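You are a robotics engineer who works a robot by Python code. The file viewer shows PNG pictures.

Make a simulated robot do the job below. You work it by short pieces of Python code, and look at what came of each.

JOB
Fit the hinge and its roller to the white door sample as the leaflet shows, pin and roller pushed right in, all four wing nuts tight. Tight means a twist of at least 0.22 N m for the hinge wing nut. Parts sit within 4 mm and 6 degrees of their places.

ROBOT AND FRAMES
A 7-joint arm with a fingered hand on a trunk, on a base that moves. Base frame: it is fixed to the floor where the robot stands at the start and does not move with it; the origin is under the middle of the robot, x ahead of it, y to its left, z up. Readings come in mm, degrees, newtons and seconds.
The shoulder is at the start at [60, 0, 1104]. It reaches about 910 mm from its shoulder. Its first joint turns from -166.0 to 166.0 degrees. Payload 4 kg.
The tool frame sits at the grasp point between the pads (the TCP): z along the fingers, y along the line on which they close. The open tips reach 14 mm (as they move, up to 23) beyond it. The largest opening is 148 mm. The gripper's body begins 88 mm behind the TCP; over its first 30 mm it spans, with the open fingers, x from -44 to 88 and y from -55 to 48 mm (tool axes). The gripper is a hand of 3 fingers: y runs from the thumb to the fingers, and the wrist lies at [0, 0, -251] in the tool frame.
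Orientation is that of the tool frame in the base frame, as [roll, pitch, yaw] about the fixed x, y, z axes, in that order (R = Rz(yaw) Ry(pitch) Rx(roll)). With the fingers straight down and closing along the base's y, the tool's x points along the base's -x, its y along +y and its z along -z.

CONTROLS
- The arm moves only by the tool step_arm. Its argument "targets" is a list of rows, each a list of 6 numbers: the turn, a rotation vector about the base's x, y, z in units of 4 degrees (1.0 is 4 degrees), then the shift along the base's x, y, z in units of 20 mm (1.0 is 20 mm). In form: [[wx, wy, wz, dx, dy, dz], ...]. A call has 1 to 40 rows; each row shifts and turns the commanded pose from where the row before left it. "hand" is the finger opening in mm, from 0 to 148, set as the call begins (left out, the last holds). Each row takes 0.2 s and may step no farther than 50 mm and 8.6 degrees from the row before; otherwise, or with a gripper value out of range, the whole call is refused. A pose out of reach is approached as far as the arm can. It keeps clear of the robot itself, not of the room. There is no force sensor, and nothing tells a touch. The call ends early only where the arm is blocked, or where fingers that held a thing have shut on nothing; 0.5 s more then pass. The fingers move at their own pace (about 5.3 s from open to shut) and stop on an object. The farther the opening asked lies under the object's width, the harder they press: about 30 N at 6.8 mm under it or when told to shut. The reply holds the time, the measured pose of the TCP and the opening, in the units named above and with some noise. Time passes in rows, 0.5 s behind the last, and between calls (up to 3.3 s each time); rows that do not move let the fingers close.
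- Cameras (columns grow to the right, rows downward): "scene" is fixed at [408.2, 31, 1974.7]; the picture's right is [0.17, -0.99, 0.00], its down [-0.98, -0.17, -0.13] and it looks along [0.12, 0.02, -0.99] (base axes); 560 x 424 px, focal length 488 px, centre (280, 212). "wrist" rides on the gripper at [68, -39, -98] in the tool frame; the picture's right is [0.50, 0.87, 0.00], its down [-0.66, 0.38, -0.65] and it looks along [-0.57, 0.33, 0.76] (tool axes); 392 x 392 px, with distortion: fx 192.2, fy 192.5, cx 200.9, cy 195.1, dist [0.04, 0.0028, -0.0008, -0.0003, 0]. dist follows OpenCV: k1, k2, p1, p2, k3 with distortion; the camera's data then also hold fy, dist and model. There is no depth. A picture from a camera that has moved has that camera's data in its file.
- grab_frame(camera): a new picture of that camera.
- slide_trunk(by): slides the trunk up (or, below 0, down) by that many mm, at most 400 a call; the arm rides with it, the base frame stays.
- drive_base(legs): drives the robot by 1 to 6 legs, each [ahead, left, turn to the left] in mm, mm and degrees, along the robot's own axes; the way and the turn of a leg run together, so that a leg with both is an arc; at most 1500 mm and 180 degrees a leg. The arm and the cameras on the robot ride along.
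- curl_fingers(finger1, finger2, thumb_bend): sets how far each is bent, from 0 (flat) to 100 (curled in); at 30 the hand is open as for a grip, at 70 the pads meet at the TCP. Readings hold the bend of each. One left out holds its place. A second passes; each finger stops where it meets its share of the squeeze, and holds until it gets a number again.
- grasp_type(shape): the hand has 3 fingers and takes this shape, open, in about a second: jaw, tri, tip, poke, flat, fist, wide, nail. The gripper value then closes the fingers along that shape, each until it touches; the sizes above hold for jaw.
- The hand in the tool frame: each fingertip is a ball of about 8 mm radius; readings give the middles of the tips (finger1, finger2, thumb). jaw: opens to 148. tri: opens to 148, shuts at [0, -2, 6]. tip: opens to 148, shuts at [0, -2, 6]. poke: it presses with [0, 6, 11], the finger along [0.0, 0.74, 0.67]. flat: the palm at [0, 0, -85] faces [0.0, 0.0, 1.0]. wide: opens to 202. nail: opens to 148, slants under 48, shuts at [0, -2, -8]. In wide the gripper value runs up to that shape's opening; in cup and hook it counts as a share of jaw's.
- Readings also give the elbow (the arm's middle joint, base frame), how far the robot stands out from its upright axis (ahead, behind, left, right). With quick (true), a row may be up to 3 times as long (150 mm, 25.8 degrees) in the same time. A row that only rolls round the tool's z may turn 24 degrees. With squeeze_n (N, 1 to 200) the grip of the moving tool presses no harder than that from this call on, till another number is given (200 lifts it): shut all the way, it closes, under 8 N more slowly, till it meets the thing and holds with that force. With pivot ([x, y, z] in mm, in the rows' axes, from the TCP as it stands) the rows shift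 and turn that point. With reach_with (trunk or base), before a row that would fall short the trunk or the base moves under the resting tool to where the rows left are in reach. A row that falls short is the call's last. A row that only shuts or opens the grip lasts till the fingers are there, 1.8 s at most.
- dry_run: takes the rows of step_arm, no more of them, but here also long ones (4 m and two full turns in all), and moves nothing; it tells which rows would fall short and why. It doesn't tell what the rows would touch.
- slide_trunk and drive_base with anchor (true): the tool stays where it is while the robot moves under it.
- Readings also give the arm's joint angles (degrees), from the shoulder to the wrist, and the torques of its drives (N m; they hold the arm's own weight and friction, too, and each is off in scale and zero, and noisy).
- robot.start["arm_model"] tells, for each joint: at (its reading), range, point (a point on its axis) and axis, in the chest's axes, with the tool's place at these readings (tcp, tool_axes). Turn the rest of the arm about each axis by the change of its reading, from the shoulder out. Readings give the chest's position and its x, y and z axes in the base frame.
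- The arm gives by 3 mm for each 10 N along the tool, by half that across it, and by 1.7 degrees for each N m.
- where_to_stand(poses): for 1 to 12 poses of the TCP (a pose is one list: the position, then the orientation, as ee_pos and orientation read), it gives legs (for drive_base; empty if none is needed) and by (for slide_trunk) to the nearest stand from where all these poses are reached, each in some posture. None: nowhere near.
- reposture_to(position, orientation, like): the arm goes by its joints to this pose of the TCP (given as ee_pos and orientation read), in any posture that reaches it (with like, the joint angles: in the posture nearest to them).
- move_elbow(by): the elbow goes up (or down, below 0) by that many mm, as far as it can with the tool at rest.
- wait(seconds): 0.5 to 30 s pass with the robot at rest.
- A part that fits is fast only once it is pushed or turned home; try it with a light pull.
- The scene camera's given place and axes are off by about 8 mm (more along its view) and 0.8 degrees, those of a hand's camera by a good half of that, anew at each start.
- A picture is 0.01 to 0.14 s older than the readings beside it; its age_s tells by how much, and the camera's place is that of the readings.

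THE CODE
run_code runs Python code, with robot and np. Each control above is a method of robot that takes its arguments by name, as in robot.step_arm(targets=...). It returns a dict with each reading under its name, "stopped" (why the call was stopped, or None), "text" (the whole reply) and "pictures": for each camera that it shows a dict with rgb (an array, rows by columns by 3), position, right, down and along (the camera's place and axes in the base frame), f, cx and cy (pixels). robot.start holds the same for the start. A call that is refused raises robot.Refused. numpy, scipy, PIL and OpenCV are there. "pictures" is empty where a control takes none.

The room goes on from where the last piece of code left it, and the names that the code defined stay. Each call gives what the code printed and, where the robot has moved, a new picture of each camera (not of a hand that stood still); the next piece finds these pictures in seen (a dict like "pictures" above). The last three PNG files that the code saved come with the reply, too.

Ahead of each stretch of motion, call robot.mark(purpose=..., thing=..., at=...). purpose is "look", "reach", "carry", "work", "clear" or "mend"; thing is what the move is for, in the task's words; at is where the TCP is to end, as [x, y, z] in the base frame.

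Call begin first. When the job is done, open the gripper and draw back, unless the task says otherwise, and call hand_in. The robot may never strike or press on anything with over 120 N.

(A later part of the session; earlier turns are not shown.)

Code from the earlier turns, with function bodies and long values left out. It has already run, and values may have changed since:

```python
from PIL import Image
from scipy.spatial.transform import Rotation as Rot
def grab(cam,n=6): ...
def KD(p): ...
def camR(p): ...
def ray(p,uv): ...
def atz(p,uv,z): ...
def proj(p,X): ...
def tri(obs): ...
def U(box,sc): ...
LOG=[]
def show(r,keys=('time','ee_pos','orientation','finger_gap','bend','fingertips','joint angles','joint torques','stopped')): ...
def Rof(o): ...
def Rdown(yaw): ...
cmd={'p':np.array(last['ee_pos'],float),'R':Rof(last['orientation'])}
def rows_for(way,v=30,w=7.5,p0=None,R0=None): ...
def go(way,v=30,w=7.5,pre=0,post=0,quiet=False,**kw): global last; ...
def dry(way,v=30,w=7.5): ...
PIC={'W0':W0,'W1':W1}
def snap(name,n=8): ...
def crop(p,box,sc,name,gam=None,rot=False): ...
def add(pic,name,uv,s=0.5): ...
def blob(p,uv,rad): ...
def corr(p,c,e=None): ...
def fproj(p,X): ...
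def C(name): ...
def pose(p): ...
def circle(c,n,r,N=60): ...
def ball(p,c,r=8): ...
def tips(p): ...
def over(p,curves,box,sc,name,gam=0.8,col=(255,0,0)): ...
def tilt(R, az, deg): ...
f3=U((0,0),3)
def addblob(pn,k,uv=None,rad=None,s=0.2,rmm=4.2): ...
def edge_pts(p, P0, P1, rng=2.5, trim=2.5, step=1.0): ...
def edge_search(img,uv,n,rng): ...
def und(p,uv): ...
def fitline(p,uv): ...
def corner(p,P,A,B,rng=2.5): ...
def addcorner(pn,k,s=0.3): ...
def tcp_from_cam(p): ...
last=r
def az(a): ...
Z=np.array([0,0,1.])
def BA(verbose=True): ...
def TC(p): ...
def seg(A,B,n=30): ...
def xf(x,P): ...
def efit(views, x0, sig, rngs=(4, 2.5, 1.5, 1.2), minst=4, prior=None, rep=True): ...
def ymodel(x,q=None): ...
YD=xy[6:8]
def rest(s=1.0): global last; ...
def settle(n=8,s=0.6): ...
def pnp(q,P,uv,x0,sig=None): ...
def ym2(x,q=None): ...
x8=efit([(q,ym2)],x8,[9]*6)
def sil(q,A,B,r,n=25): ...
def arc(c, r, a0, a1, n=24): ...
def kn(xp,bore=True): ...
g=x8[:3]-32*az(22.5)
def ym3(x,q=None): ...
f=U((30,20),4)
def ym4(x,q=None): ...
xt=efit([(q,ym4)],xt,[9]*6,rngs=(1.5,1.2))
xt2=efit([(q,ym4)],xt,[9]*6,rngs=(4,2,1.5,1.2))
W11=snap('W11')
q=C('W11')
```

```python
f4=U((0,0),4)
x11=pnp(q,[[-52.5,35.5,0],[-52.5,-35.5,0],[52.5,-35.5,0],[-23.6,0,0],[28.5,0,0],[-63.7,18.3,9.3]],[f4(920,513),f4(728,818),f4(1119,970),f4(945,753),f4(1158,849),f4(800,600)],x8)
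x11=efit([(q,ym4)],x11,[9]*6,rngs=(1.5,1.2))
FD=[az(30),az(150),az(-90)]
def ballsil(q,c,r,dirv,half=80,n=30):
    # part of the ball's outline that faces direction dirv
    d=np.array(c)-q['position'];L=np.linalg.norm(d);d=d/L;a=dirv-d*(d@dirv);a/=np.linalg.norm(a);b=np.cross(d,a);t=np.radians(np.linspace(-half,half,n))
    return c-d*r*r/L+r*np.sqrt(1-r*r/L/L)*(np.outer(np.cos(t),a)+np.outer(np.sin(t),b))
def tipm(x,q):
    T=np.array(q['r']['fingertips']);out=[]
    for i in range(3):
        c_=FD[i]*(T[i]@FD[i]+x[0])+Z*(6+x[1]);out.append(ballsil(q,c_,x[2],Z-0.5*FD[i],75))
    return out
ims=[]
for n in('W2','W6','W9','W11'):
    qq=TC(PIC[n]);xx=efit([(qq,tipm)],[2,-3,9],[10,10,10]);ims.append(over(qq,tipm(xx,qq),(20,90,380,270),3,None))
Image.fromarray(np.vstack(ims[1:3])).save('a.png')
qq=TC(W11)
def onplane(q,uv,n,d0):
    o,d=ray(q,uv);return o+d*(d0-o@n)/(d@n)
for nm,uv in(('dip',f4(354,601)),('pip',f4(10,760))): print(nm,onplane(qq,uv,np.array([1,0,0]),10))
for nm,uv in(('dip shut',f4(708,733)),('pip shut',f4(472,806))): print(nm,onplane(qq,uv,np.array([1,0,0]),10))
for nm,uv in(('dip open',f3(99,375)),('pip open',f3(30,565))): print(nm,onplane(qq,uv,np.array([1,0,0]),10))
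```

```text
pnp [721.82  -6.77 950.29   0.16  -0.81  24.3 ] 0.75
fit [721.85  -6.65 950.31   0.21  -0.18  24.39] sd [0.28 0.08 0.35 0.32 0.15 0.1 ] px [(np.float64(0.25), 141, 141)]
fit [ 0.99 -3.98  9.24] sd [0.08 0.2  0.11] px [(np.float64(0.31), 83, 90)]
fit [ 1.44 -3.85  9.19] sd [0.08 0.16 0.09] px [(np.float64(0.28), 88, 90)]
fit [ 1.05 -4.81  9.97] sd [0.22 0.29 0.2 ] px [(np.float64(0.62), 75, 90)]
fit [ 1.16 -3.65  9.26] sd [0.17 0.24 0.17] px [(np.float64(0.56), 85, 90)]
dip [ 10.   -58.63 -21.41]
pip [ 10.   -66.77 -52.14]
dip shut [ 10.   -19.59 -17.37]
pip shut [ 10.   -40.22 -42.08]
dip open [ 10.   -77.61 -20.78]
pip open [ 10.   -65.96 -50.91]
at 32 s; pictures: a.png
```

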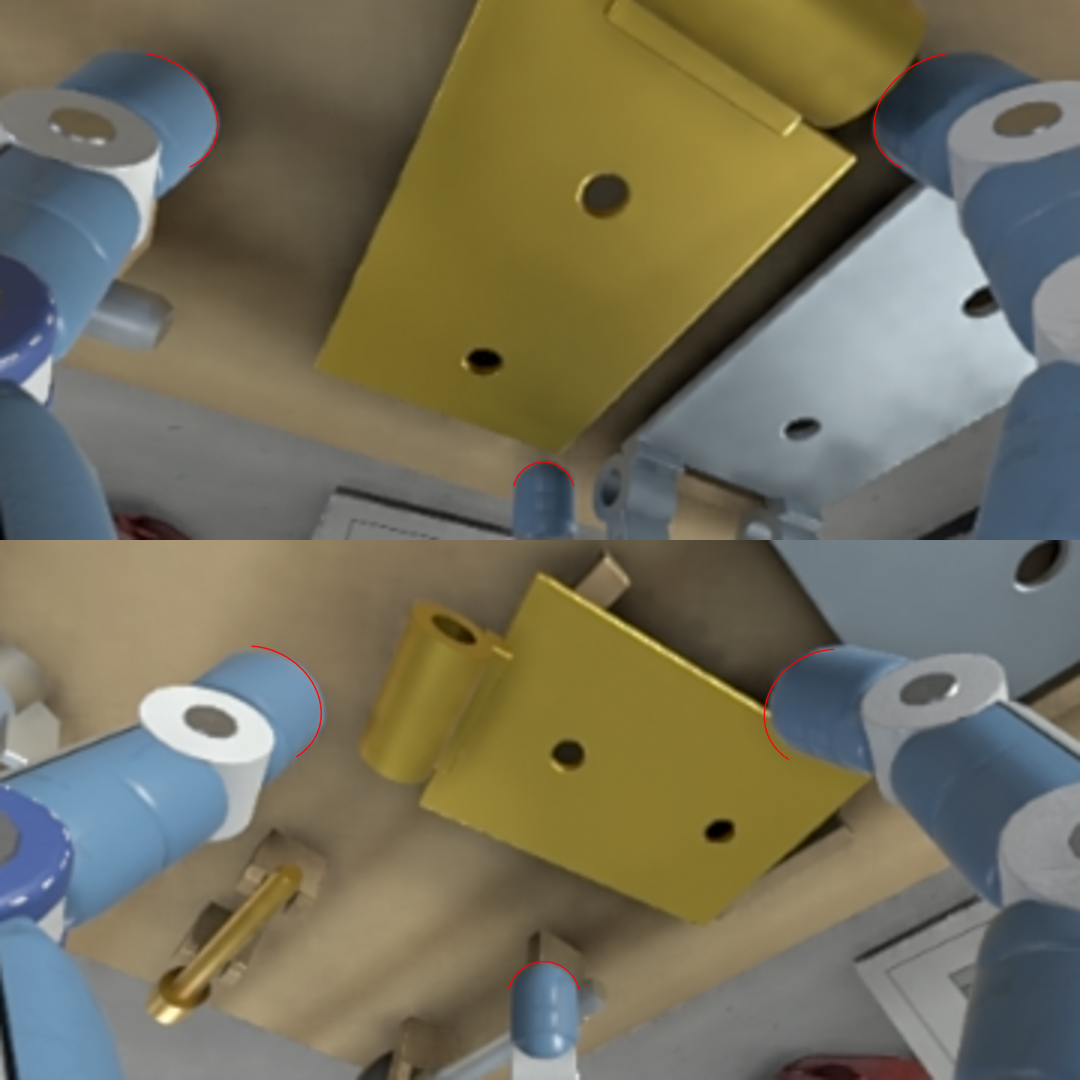

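```python
ims=[]
xv=[1.2,-3.9,9.2]
def visb(q): 
    T=np.array(q['r']['fingertips']);return [ball(q,T[i]+FD[i]*1.2-3.9*Z,9.2) for i in range(3)]
rowsI=[]
for n,bxs in(('W7',[(100,125,160,185),(170,210,230,270),(275,100,335,160)]),('W10',[(115,130,175,190),(170,205,230,265),(245,125,305,185)])):
    qq=TC(PIC[n]);rowsI.append(np.hstack([over(qq,[c_[::1] for c_ in visb(qq)],bx,9,None,0.7) for bx in bxs]))
Image.fromarray(np.vstack(rowsI)).save('a.png')
for r_ in LOG: print(r_['time'],r_['ee_pos'][2],r_['bend'],r_['fingertips'],r_['joint torques'])
```

```text
1.6 1218.2 [30.0, 30.0, 30.0] [[71.4, 41.1, 5.9], [-71.6, 40.9, 6.5], [0.8, -81.4, 5.6]] [0.52, -1.36, 2.3, -7.71, -0.06, -0.06, -0.06]
3.7 1072.8 [30.0, 30.0, 30.0] [[71.4, 41.1, 5.9], [-71.6, 40.9, 6.5], [0.8, -81.4, 5.6]] [0.19, -12.45, -1.99, -7.99, 0.02, 0.01, -0.15]
5.5 1033.8 [30.0, 30.0, 30.0] [[71.4, 41.1, 5.9], [-71.6, 40.9, 6.5], [0.8, -81.4, 5.6]] [-0.12, -14.94, -2.44, -7.41, -0.3, 0.01, -0.04]
9.7 1000.1 [34.0, 34.0, 35.0] [[64.4, 36.2, 6.5], [-63.9, 37.1, 6.1], [-0.1, -73.4, 4.9]] [0.59, -15.59, -1.92, -7.48, -0.05, -0.02, -0.08]
11.0 956.9 [34.0, 34.0, 35.0] [[64.4, 36.2, 6.5], [-63.9, 37.1, 6.1], [-0.1, -73.4, 4.9]] [0.59, -14.97, -2.09, -7.07, -0.03, -0.05, -0.16]
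13.8 953.4 [37.0, 37.0, 40.0] [[60.0, 35.2, 6.2], [-58.7, 34.0, 6.0], [0.0, -59.9, 5.9]] [0.22, -15.83, -2.15, -7.23, -0.04, 0.02, -0.08]
15.1 954.1 [40.0, 40.0, 44.0] [[58.1, 28.4, 7.3], [-57.1, 28.3, 7.3], [-0.1, -47.8, 5.8]] [1.32, -15.43, -3.77, -6.96, -0.59, -0.24, -0.11]
15.7 954.1 [40.0, 40.0, 44.0] [[58.1, 28.4, 7.3], [-57.1, 28.3, 7.3], [-0.1, -47.8, 5.8]] [1.31, -15.53, -3.96, -7.03, -0.6, -0.24, -0.1]
16.6 978.5 [63.0, 63.0, 57.0] [[20.6, 12.2, 2.5], [-20.4, 11.3, 0.8], [0.2, -26.4, 1.5]] [0.37, -15.0, -2.13, -7.46, -0.08, 0.07, -0.09]
18.8 978.1 [69.0, 69.0, 70.0] [[7.3, 4.1, 8.6], [-7.0, 3.9, 8.4], [0.3, -7.6, 7.1]] [0.23, -15.78, -2.11, -7.48, -0.03, 0.0, -0.09]
22.2 991.4 [44.0, 44.0, 45.0] [[49.0, 27.3, 6.1], [-48.0, 28.0, 6.2], [-0.4, -56.6, 6.6]] [0.62, -13.33, -3.24, -7.3, -0.1, 0.08, -0.1]
23.5 953.1 [44.0, 44.0, 45.0] [[49.0, 27.3, 6.1], [-48.0, 28.0, 6.2], [-0.4, -56.6, 6.6]] [0.5, -13.79, -3.26, -6.85, 0.0, 0.02, -0.07]
25.8 952.7 [50.0, 50.0, 52.0] [[40.0, 21.6, 5.8], [-39.7, 22.7, 6.0], [0.3, -41.7, 6.1]] [0.15, -14.52, -3.69, -7.01, 0.0, 0.03, -0.07]
26.4 952.7 [49.0, 49.0, 51.0] [[39.8, 23.2, 5.6], [-39.7, 22.7, 6.0], [0.3, -40.2, 4.1]] [0.28, -14.78, -3.64, -6.98, -0.03, -0.03, -0.1]
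27.0 952.7 [49.0, 49.0, 51.0] [[39.8, 23.2, 5.6], [-39.5, 22.9, 6.0], [0.3, -40.2, 4.1]] [0.28, -14.82, -3.82, -7.02, -0.06, -0.05, -0.1]
28.2 970.1 [62.0, 62.0, 56.0] [[22.3, 12.3, 2.8], [-21.8, 12.2, 3.3], [0.2, -28.9, 4.6]] [0.46, -13.49, -3.03, -7.16, 0.06, -0.04, -0.11]
31.4 969.8 [44.0, 44.0, 45.0] [[48.9, 27.7, 7.1], [-47.6, 27.8, 5.4], [-0.6, -56.4, 5.1]] [0.54, -13.95, -3.09, -6.64, -0.01, 0.04, -0.05]
32.0 969.8 [44.0, 44.0, 45.0] [[48.9, 27.7, 7.1], [-47.6, 27.8, 5.4], [-0.6, -56.4, 5.1]] [0.24, -13.93, -3.32, -6.68, -0.02, 0.04, -0.03]
at 32 s; pictures: a.png
```

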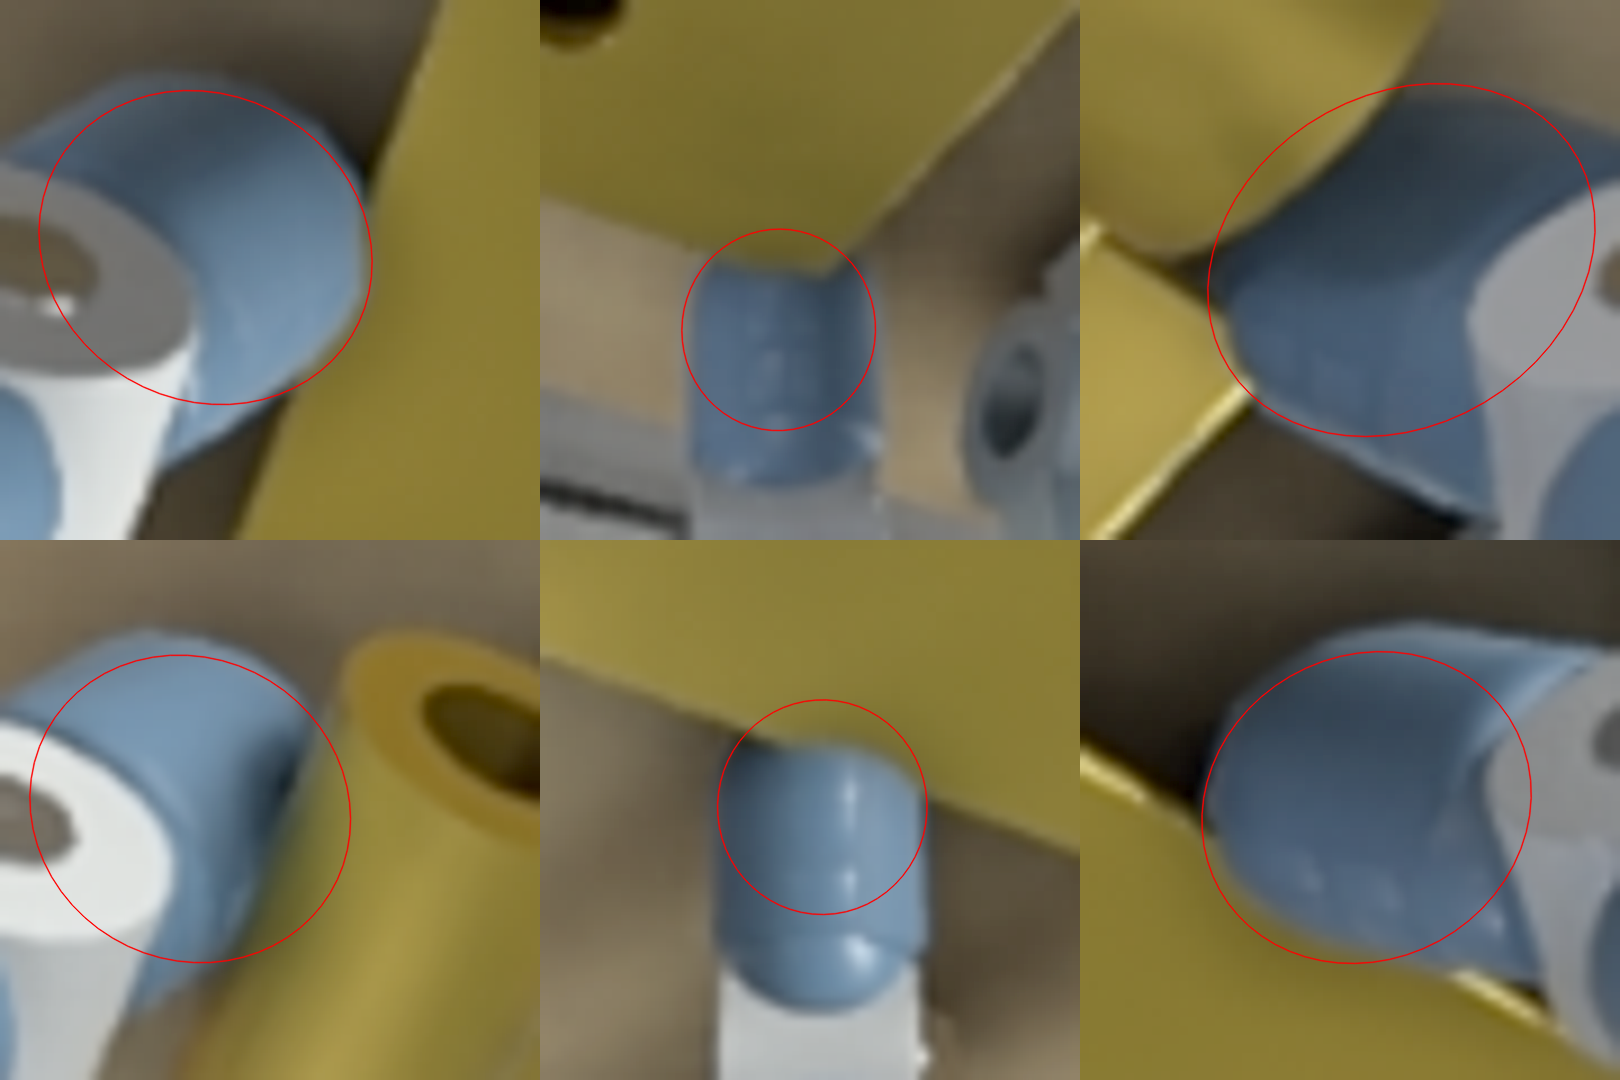

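```python
AM=robot.start['arm_model']
def fk(qd):
    P=np.array(AM['point'],float);A=np.array(AM['axis'],float);t=np.array(AM['tcp'],float);R=np.array(AM['tool_axes'],float).T
    for i in range(7):
        Q=Rot.from_rotvec(A[i]/np.linalg.norm(A[i])*(qd[i]-AM['at'][i]),degrees=True).as_matrix()
        P[i+1:]=(P[i+1:]-P[i])@Q.T+P[i];A[i+1:]=A[i+1:]@Q.T;t=Q@(t-P[i])+P[i];R=Q@R
    return P,A,t,R
def force(r,r0):
    P,A,t,R=fk(r['joint angles']);J=np.cross(A,t-P)/1000;d=np.array(r['joint torques'])-r0['joint torques'];w=1/np.array([.4,.6,.4,.4,.06,.06,.06])
    return np.linalg.lstsq(J*w[:,None],-d*w,rcond=None)[0].round(1)
g=x11[:3]+11*az(24.4); g[2]=950.8
robot.mark(purpose='mend',thing='yellow hinge leaf',at=g.round().tolist())
r=go([([680,-24,992],Rdown(124)),([*g[:2],992],Rdown(174.4)),([*g[:2],966],None,13)],hand=91)
W12=snap('W12');q=TC(W12);r0=r
def ym5(x,q=None):
    L,Wd=YD
    return [xf(x,c_) for c_ in [seg([-L+2,-Wd,0],[-28,-Wd,0],15),seg([12,-Wd,0],[L-2,-Wd,0],20),seg([-L+2,Wd,0],[-28,Wd,0],15),seg([12,Wd,0],[L-2,Wd,0],20),seg([L,-Wd+2,0],[L,-13,0],10),seg([L,13,0],[L,Wd-2,0],10),seg([-L,25,0],[-L,Wd-2,0],6),seg([-L,-25,0],[-L,-Wd+2,0],6)]+[circle([u,0,0],Z,4.7,30) for u in(28.5,-23.6)]]
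def totool(xw,p):
    t,R=tcp_from_cam(p);return np.r_[(xw[:3]-t)@R,Rot.from_matrix(R.T@Rof(xw[3:6])).as_euler('xyz',degrees=True)]
def toworld(xt,t,R): return np.r_[t+R@xt[:3],Rot.from_matrix(R@Rof(xt[3:6])).as_euler('xyz',degrees=True)]
xt=efit([(q,ym5)],totool(x11,W12),[9]*6)
over(q,ym5(xt),(0,0,392,300),4,'a.png')
```

```text
time:34.7 | ee_pos:[733.0, -2.0, 966.8] | orientation:[179.9, 0.0, 174.3] | finger_gap:89.9 | bend:[45.0, 46.0, 46.0] | fingertips:[[46.1, 26.5, 5.6], [-46.3, 27.0, 6.3], [0.0, -53.3, 6.2]] | joint angles:[-18.1, 41.5, -28.9, 80.9, 21.3, 63.0, -98.8] | joint torques:[0.11, -17.07, -2.34, -6.98, 0.0, -0.02, -0.05] | stopped:None
  err [1.14 0.1  0.8 ] [ 0.1  -0.01 -0.1 ]
fit [  10.63   -5.12   17.44 -180.46    0.56  149.99] sd [0.04 0.05 0.07 0.21 0.09 0.05] px [(np.float64(0.32), 162, 162)]
at 35 s; pictures: scene, wrist, a.png
```

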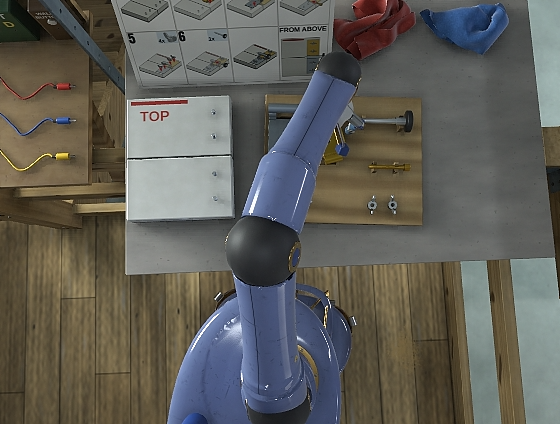

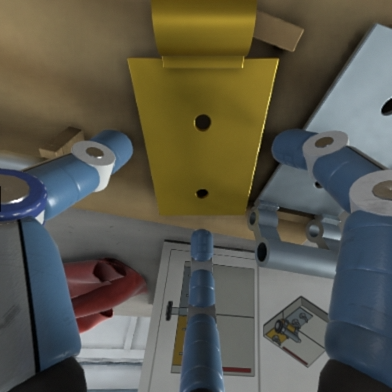

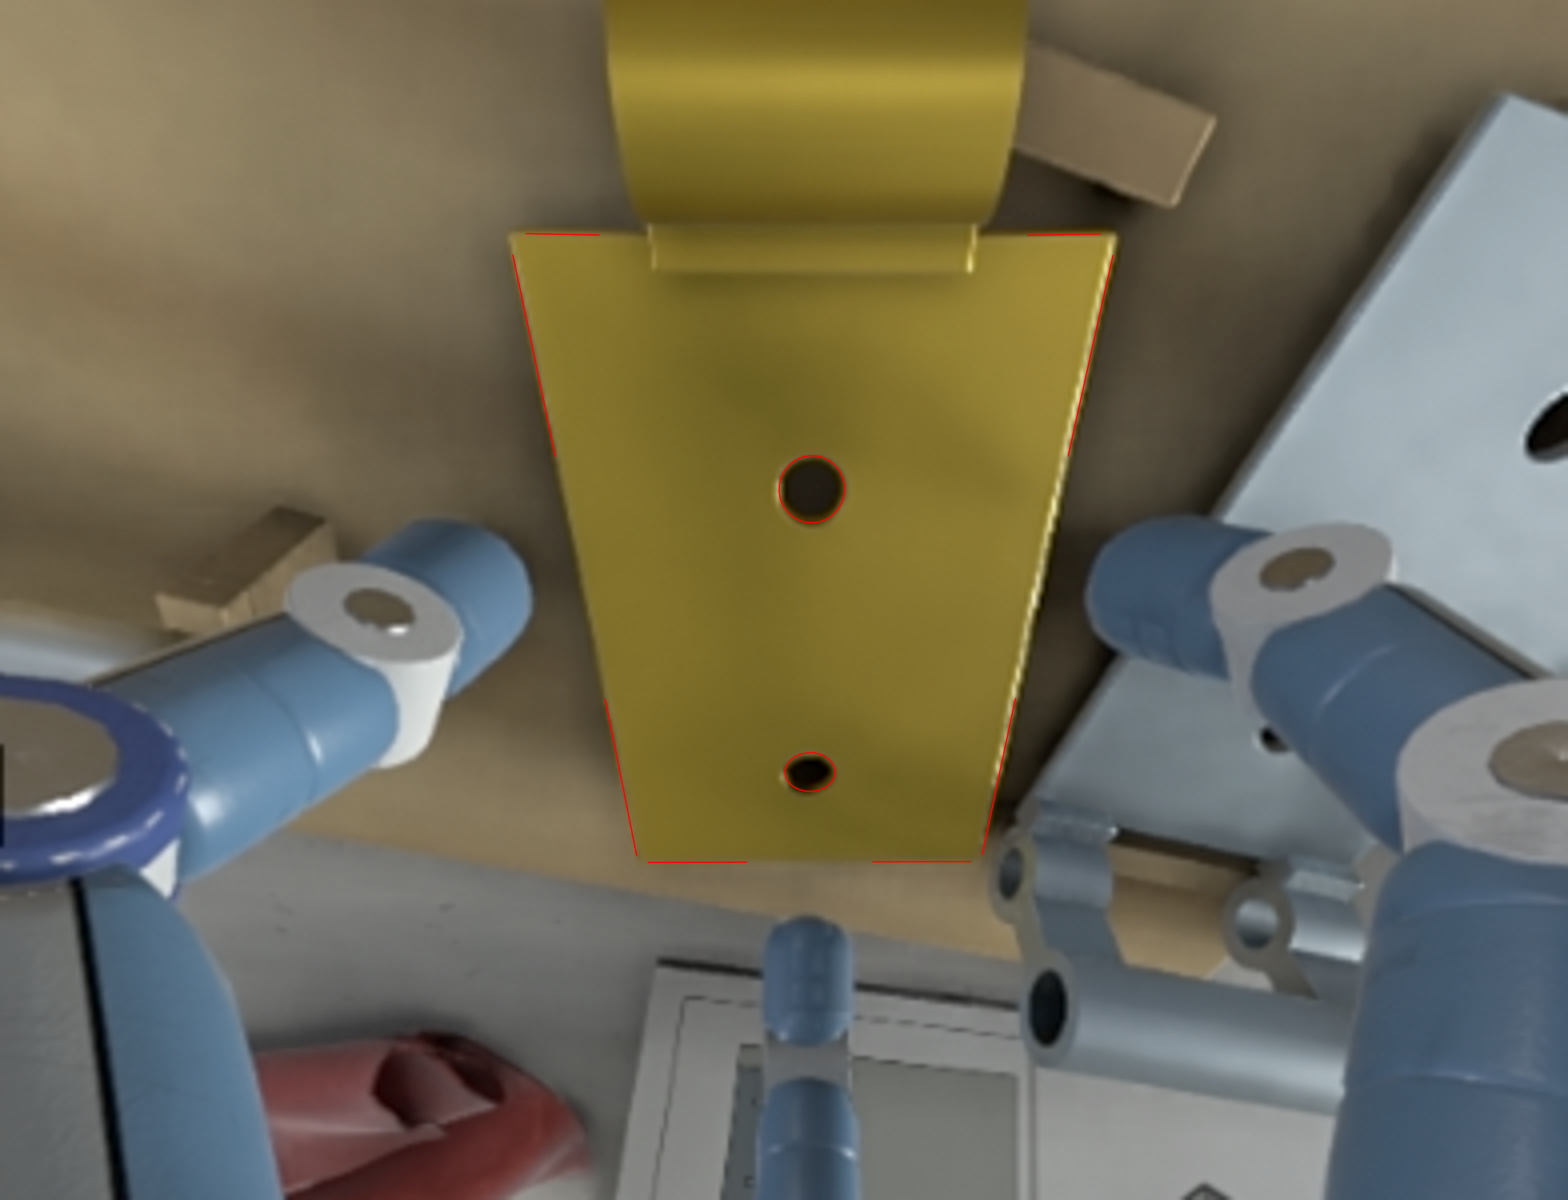

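```python
robot.mark(purpose='reach',thing='yellow hinge leaf',at=g.round().tolist())
p=cmd['p']+0.4*az(114.4)-0.5*az(24.4)
r=go([(p-10*Z,None,10),(p-16.2*Z,None,3.2)]);print(force(r,r0));r1=r
W13=snap('W13');q=TC(W13)
xt=efit([(q,ym5)],xt-[0,0,16,0,0,0],[9]*6)
over(q,ym5(xt),(0,0,392,300),4,'a.png')
```

```text
time:35.7 | ee_pos:[731.1, -2.8, 952.2] | orientation:[179.9, 0.0, 174.3] | finger_gap:89.9 | bend:[45.0, 46.0, 46.0] | fingertips:[[46.1, 26.5, 5.6], [-46.3, 27.0, 6.3], [0.0, -53.3, 6.2]] | joint angles:[-17.8, 42.4, -28.2, 81.9, 21.7, 61.0, -99.2] | joint torques:[0.54, -15.03, -2.04, -6.74, 0.02, 0.04, -0.1] | stopped:None
  err [-0.14 -0.85  2.4 ] [ 0.1  -0.01 -0.1 ]
[ 0.2 -0.1  2.6]
fit [   9.72   -4.8     2.76 -180.24    0.4   149.92] sd [0.04 0.05 0.06 0.19 0.07 0.04] px [(np.float64(0.34), 161, 162)]
at 36 s; pictures: scene, wrist, a.png
```

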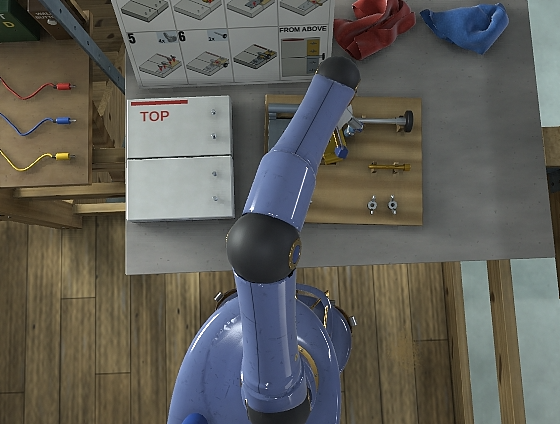

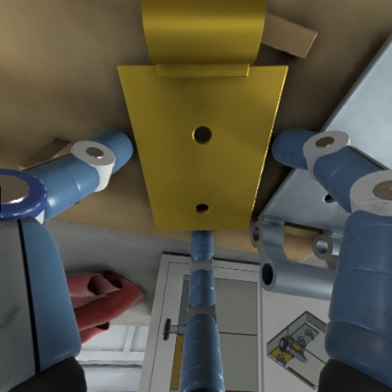

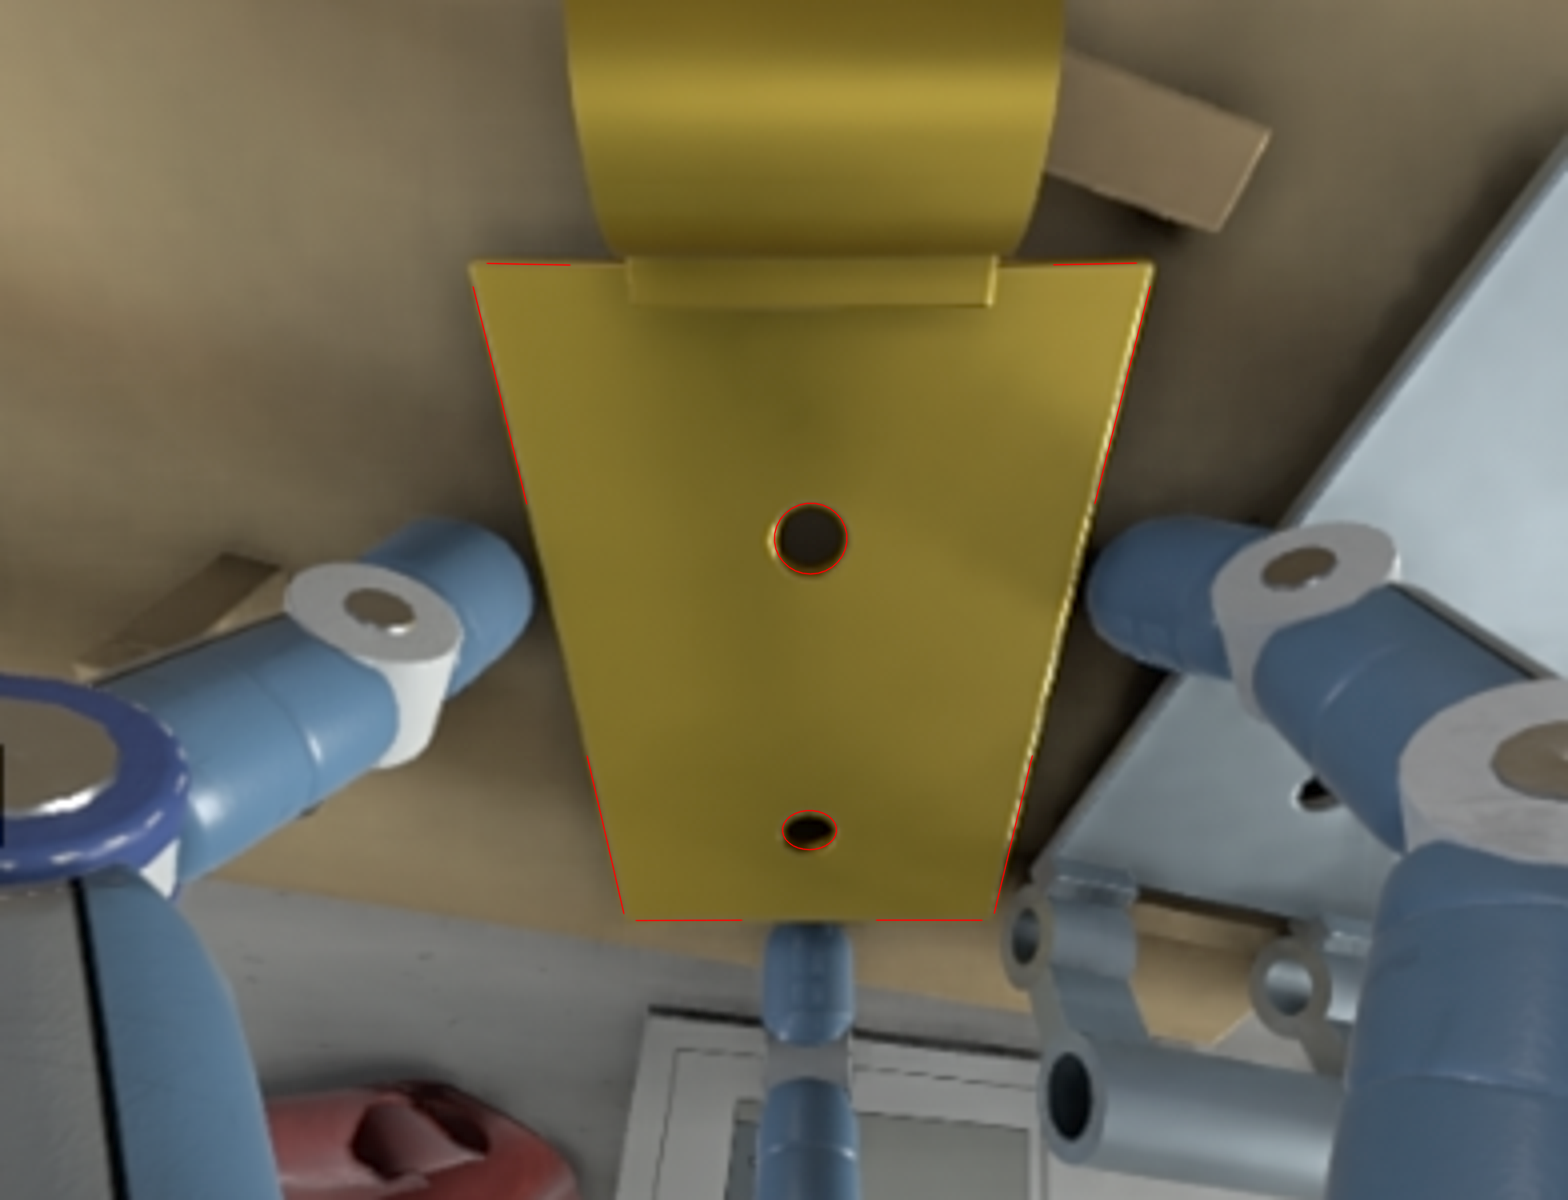

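```python
r=go([(cmd['p']-2*Z,None)]);print(force(r,r0))
W14=snap('W14');q=TC(W14)
xt=efit([(q,ym5)],xt,[9]*6)
```

```text
time:36.3 | ee_pos:[731.1, -2.8, 951.8] | orientation:[179.5, 0.0, 174.4] | finger_gap:90.0 | bend:[45.0, 46.0, 46.0] | fingertips:[[46.1, 26.5, 5.6], [-46.3, 27.0, 6.3], [0.0, -53.3, 6.2]] | joint angles:[-17.5, 42.5, -28.1, 81.9, 21.8, 61.0, -99.3] | joint torques:[0.59, -13.45, -1.31, -4.89, -0.07, -0.05, -0.08] | stopped:None
  err [-0.14 -0.85  4.  ] [ 0.5  -0.05  0.  ]
[-0.   0.3  7.4]
fit [   9.62   -4.79    2.22 -180.44    0.43  149.93] sd [0.04 0.05 0.06 0.19 0.07 0.04] px [(np.float64(0.29), 159, 162)]
at 36 s; pictures: scene, wrist
```

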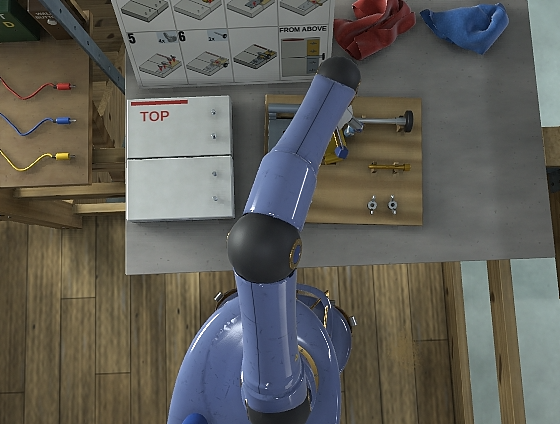

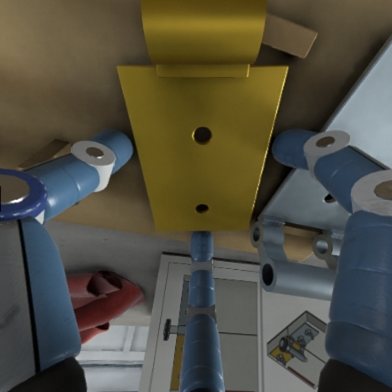

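```python
r=go([(cmd['p']+3.2*Z,None)],hand=64,squeeze_n=200,post=5);print(force(r,r0))
settle();show(last);print(force(last,r0))
W15=snap('W15');q=TC(W15)
xt=efit([(q,ym5)],xt,[9]*6)
over(q,ym5(xt)+[ball(q,np.array(c_)) for c_ in last['fingertips']],(0,0,392,300),4,'a.png')
```

```text
time:38.0 | ee_pos:[733.9, -2.2, 952.6] | orientation:[179.8, 0.2, 174.3] | finger_gap:69.9 | bend:[51.0, 55.0, 50.0] | fingertips:[[33.1, 27.1, 4.7], [-32.3, 17.7, 3.2], [0.1, -44.3, 4.2]] | joint angles:[-17.7, 42.5, -28.1, 81.7, 21.7, 60.9, -99.0] | joint torques:[1.17, -15.32, -3.17, -2.79, -0.98, 1.79, -0.08] | stopped:None
  err [ 2.66 -0.25  1.6 ] [ 0.18 -0.22 -0.1 ]
[8.2 2.5 1.9]
time:38.6 | ee_pos:[734.1, -1.7, 952.6] | finger_gap:70.4 | bend:[51.0, 55.0, 49.0] | fingertips:[[35.2, 25.4, 4.7], [-32.3, 17.7, 3.2], [-0.3, -45.2, 4.9]]
time:39.2 | ee_pos:[733.4, -1.7, 951.2] | finger_gap:70.4 | bend:[51.0, 55.0, 49.0] | fingertips:[[35.5, 25.1, 5.2], [-30.6, 17.4, 4.3], [-0.3, -45.2, 4.9]]
time:39.8 | ee_pos:[733.4, -1.8, 951.2] | finger_gap:70.4 | bend:[51.0, 55.0, 49.0] | fingertips:[[36.9, 25.2, 4.9], [-30.6, 17.4, 4.3], [-0.3, -45.2, 4.9]]
time:40.4 | ee_pos:[733.3, -1.8, 951.2] | finger_gap:70.4 | bend:[51.0, 55.0, 49.0] | fingertips:[[36.0, 24.4, 4.7], [-30.6, 17.4, 4.3], [-0.3, -45.2, 4.9]]
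time:41.0 | ee_pos:[733.3, -1.8, 951.2] | finger_gap:70.4 | bend:[51.0, 55.0, 49.0] | fingertips:[[36.0, 24.4, 4.7], [-30.6, 17.4, 4.3], [-0.3, -45.2, 4.9]]
time:41.0 | ee_pos:[733.3, -1.8, 951.2] | orientation:[179.6, 0.3, 173.8] | finger_gap:70.4 | bend:[51.0, 55.0, 49.0] | fingertips:[[36.0, 24.4, 4.7], [-30.6, 17.4, 4.3], [-0.3, -45.2, 4.9]] | joint angles:[-17.8, 42.5, -28.2, 81.7, 21.8, 60.9, -98.6] | joint torques:[1.64, -15.39, -3.73, -3.51, -1.38, 1.34, -0.33] | stopped:None
[6.8 4.4 1.7]
fit [  10.45   -4.36    1.44 -182.86    0.92  150.04] sd [0.2  0.12 0.09 0.38 0.12 0.05] px [(np.float64(0.32), 87, 162)]
at 41 s; pictures: scene, wrist, a.png
```

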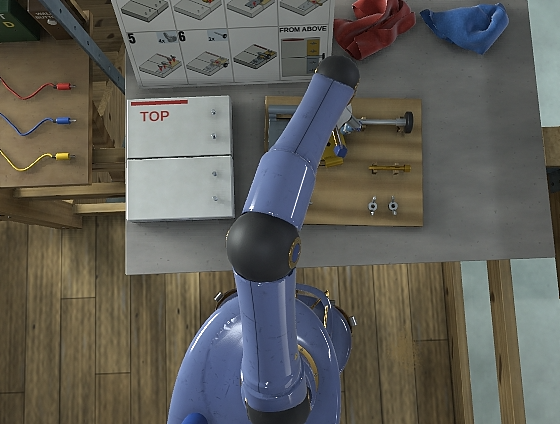

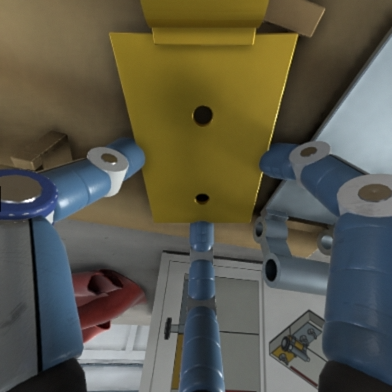

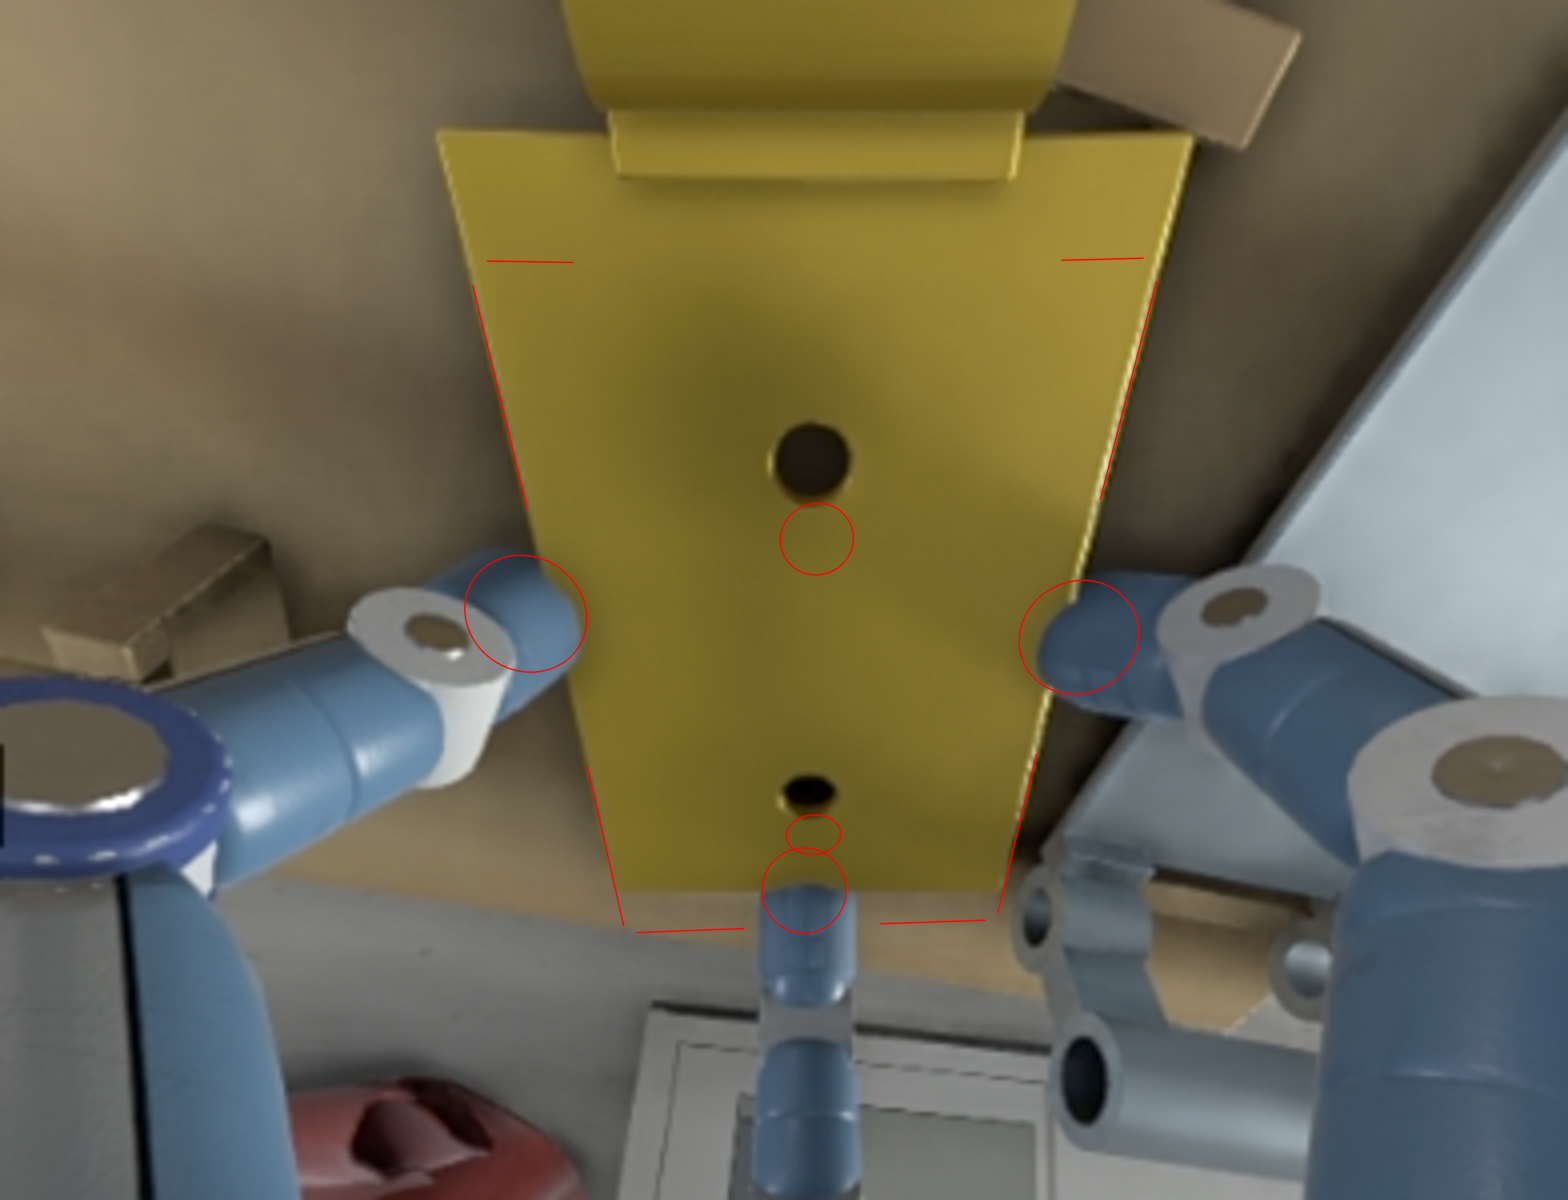

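```python
def refit(n,x0,fn=ym5,rngs=(5,3,1.5,1.2)):
    q=TC(snap(n));x=efit([(q,fn)],x0,[9]*6,rngs=rngs);over(q,fn(x,q)+[ball(q,np.array(c_)) for c_ in last['fingertips']],(0,0,392,300),4,'a.png');return x
xt=pnp(q,[[-52.5,35.5,0],[-52.5,-35.5,0],[52.5,-35.5,0],[52.5,35.5,0],[-23.6,0,0],[28.5,0,0]],[f4(1195,133),f4(436,129),f4(620,892),f4(1000,892),f4(812,463),f4(809,795)],xt)
xt=efit([(q,ym5)],xt,[9]*6)
robot.mark(purpose='carry',thing='yellow hinge leaf',at=[696,228,983])
r=go([(cmd['p']+4*Z,None,2)]);print(force(r,r0))
xt=refit('W16',xt)
```

```text
pnp [  18.33   -9.62    1.81 -180.2     0.97  150.1 ] 1.05
fit [  18.34   -9.66    1.7  -180.09    0.85  150.05] sd [0.03 0.04 0.05 0.16 0.06 0.04] px [(np.float64(0.32), 161, 162)]
time:41.6 | ee_pos:[734.0, -0.3, 952.8] | orientation:[179.6, 0.4, 173.8] | finger_gap:70.4 | bend:[51.0, 55.0, 49.0] | fingertips:[[36.2, 25.0, 4.7], [-30.6, 17.4, 4.3], [-0.3, -45.2, 4.9]] | joint angles:[-17.8, 42.3, -28.2, 81.8, 21.7, 61.0, -98.6] | joint torques:[1.27, -16.85, -3.8, -4.0, -1.23, 1.26, -0.34] | stopped:None
  err [ 2.76  1.65 -2.2 ] [ 0.36 -0.44 -0.6 ]
[ 6.4  3.9 -0.4]
fit [  18.32   -9.67    2.15 -180.22    2.15  150.06] sd [0.03 0.04 0.05 0.17 0.07 0.03] px [(np.float64(0.27), 160, 162)]
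at 42 s; pictures: scene, wrist, a.png
```

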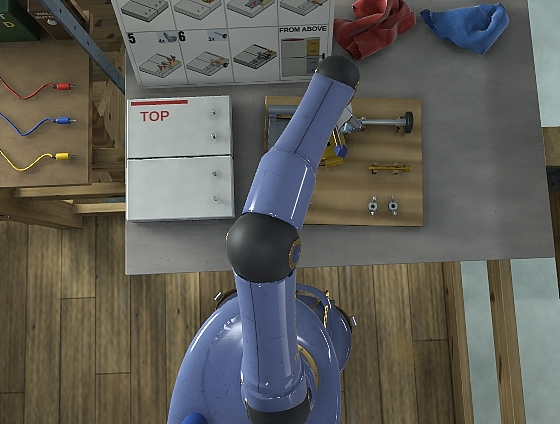

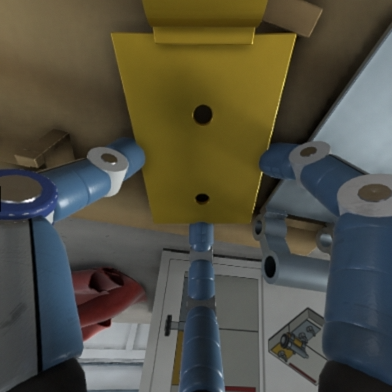

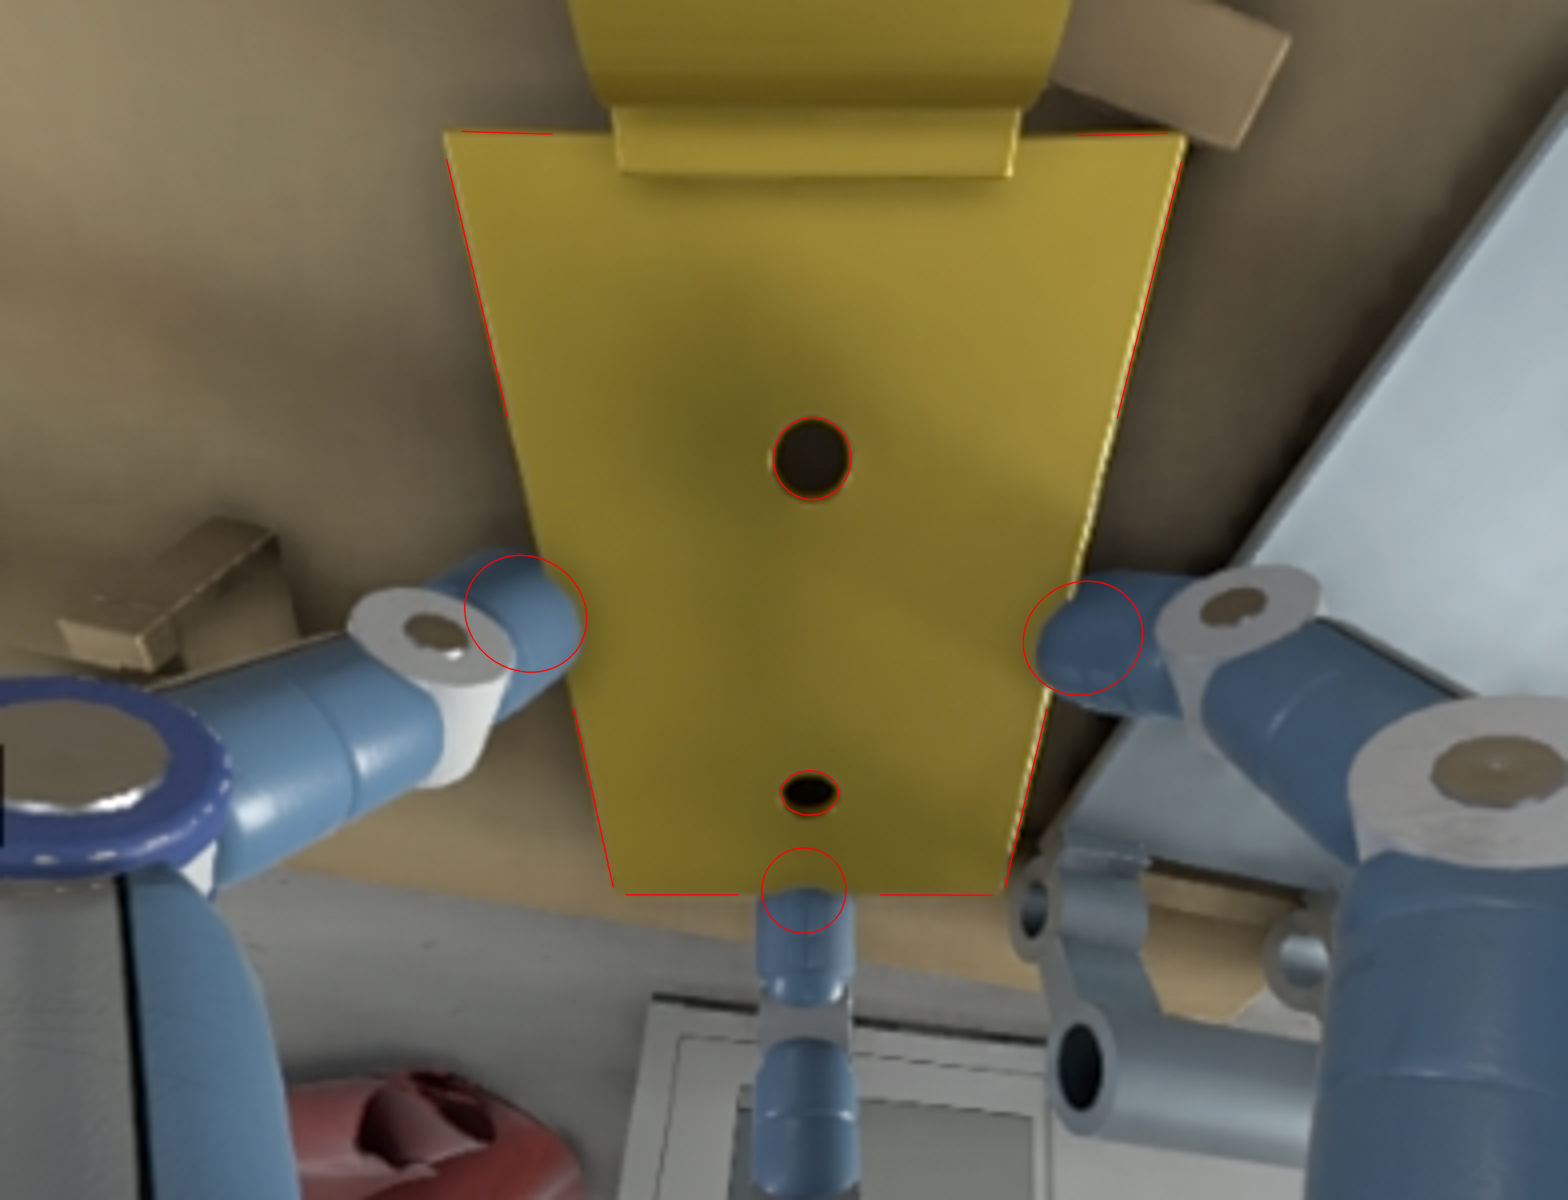

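```python
r=go([(cmd['p']+6*az(31),None,2)]);print(force(r,r0))
xt=refit('W17',xt)
```

```text
time:42.7 | ee_pos:[737.2, 1.6, 953.3] | orientation:[179.8, 0.1, 174.1] | finger_gap:70.4 | bend:[50.0, 56.0, 49.0] | fingertips:[[38.4, 23.4, 5.2], [-29.0, 16.3, 4.3], [-0.3, -45.2, 4.9]] | joint angles:[-17.7, 42.9, -28.1, 80.7, 21.6, 61.7, -98.3] | joint torques:[0.81, -17.56, -2.88, -6.91, -0.53, 0.42, -0.21] | stopped:None
  err [ 0.81  0.45 -1.7 ] [ 0.19 -0.12 -0.3 ]
[ 2.3  1.7 -2. ]
fit [  20.07  -11.05    2.32 -179.95    2.29  148.67] sd [0.04 0.04 0.05 0.17 0.07 0.04] px [(np.float64(0.3), 161, 162)]
at 43 s; pictures: scene, wrist, a.png
```

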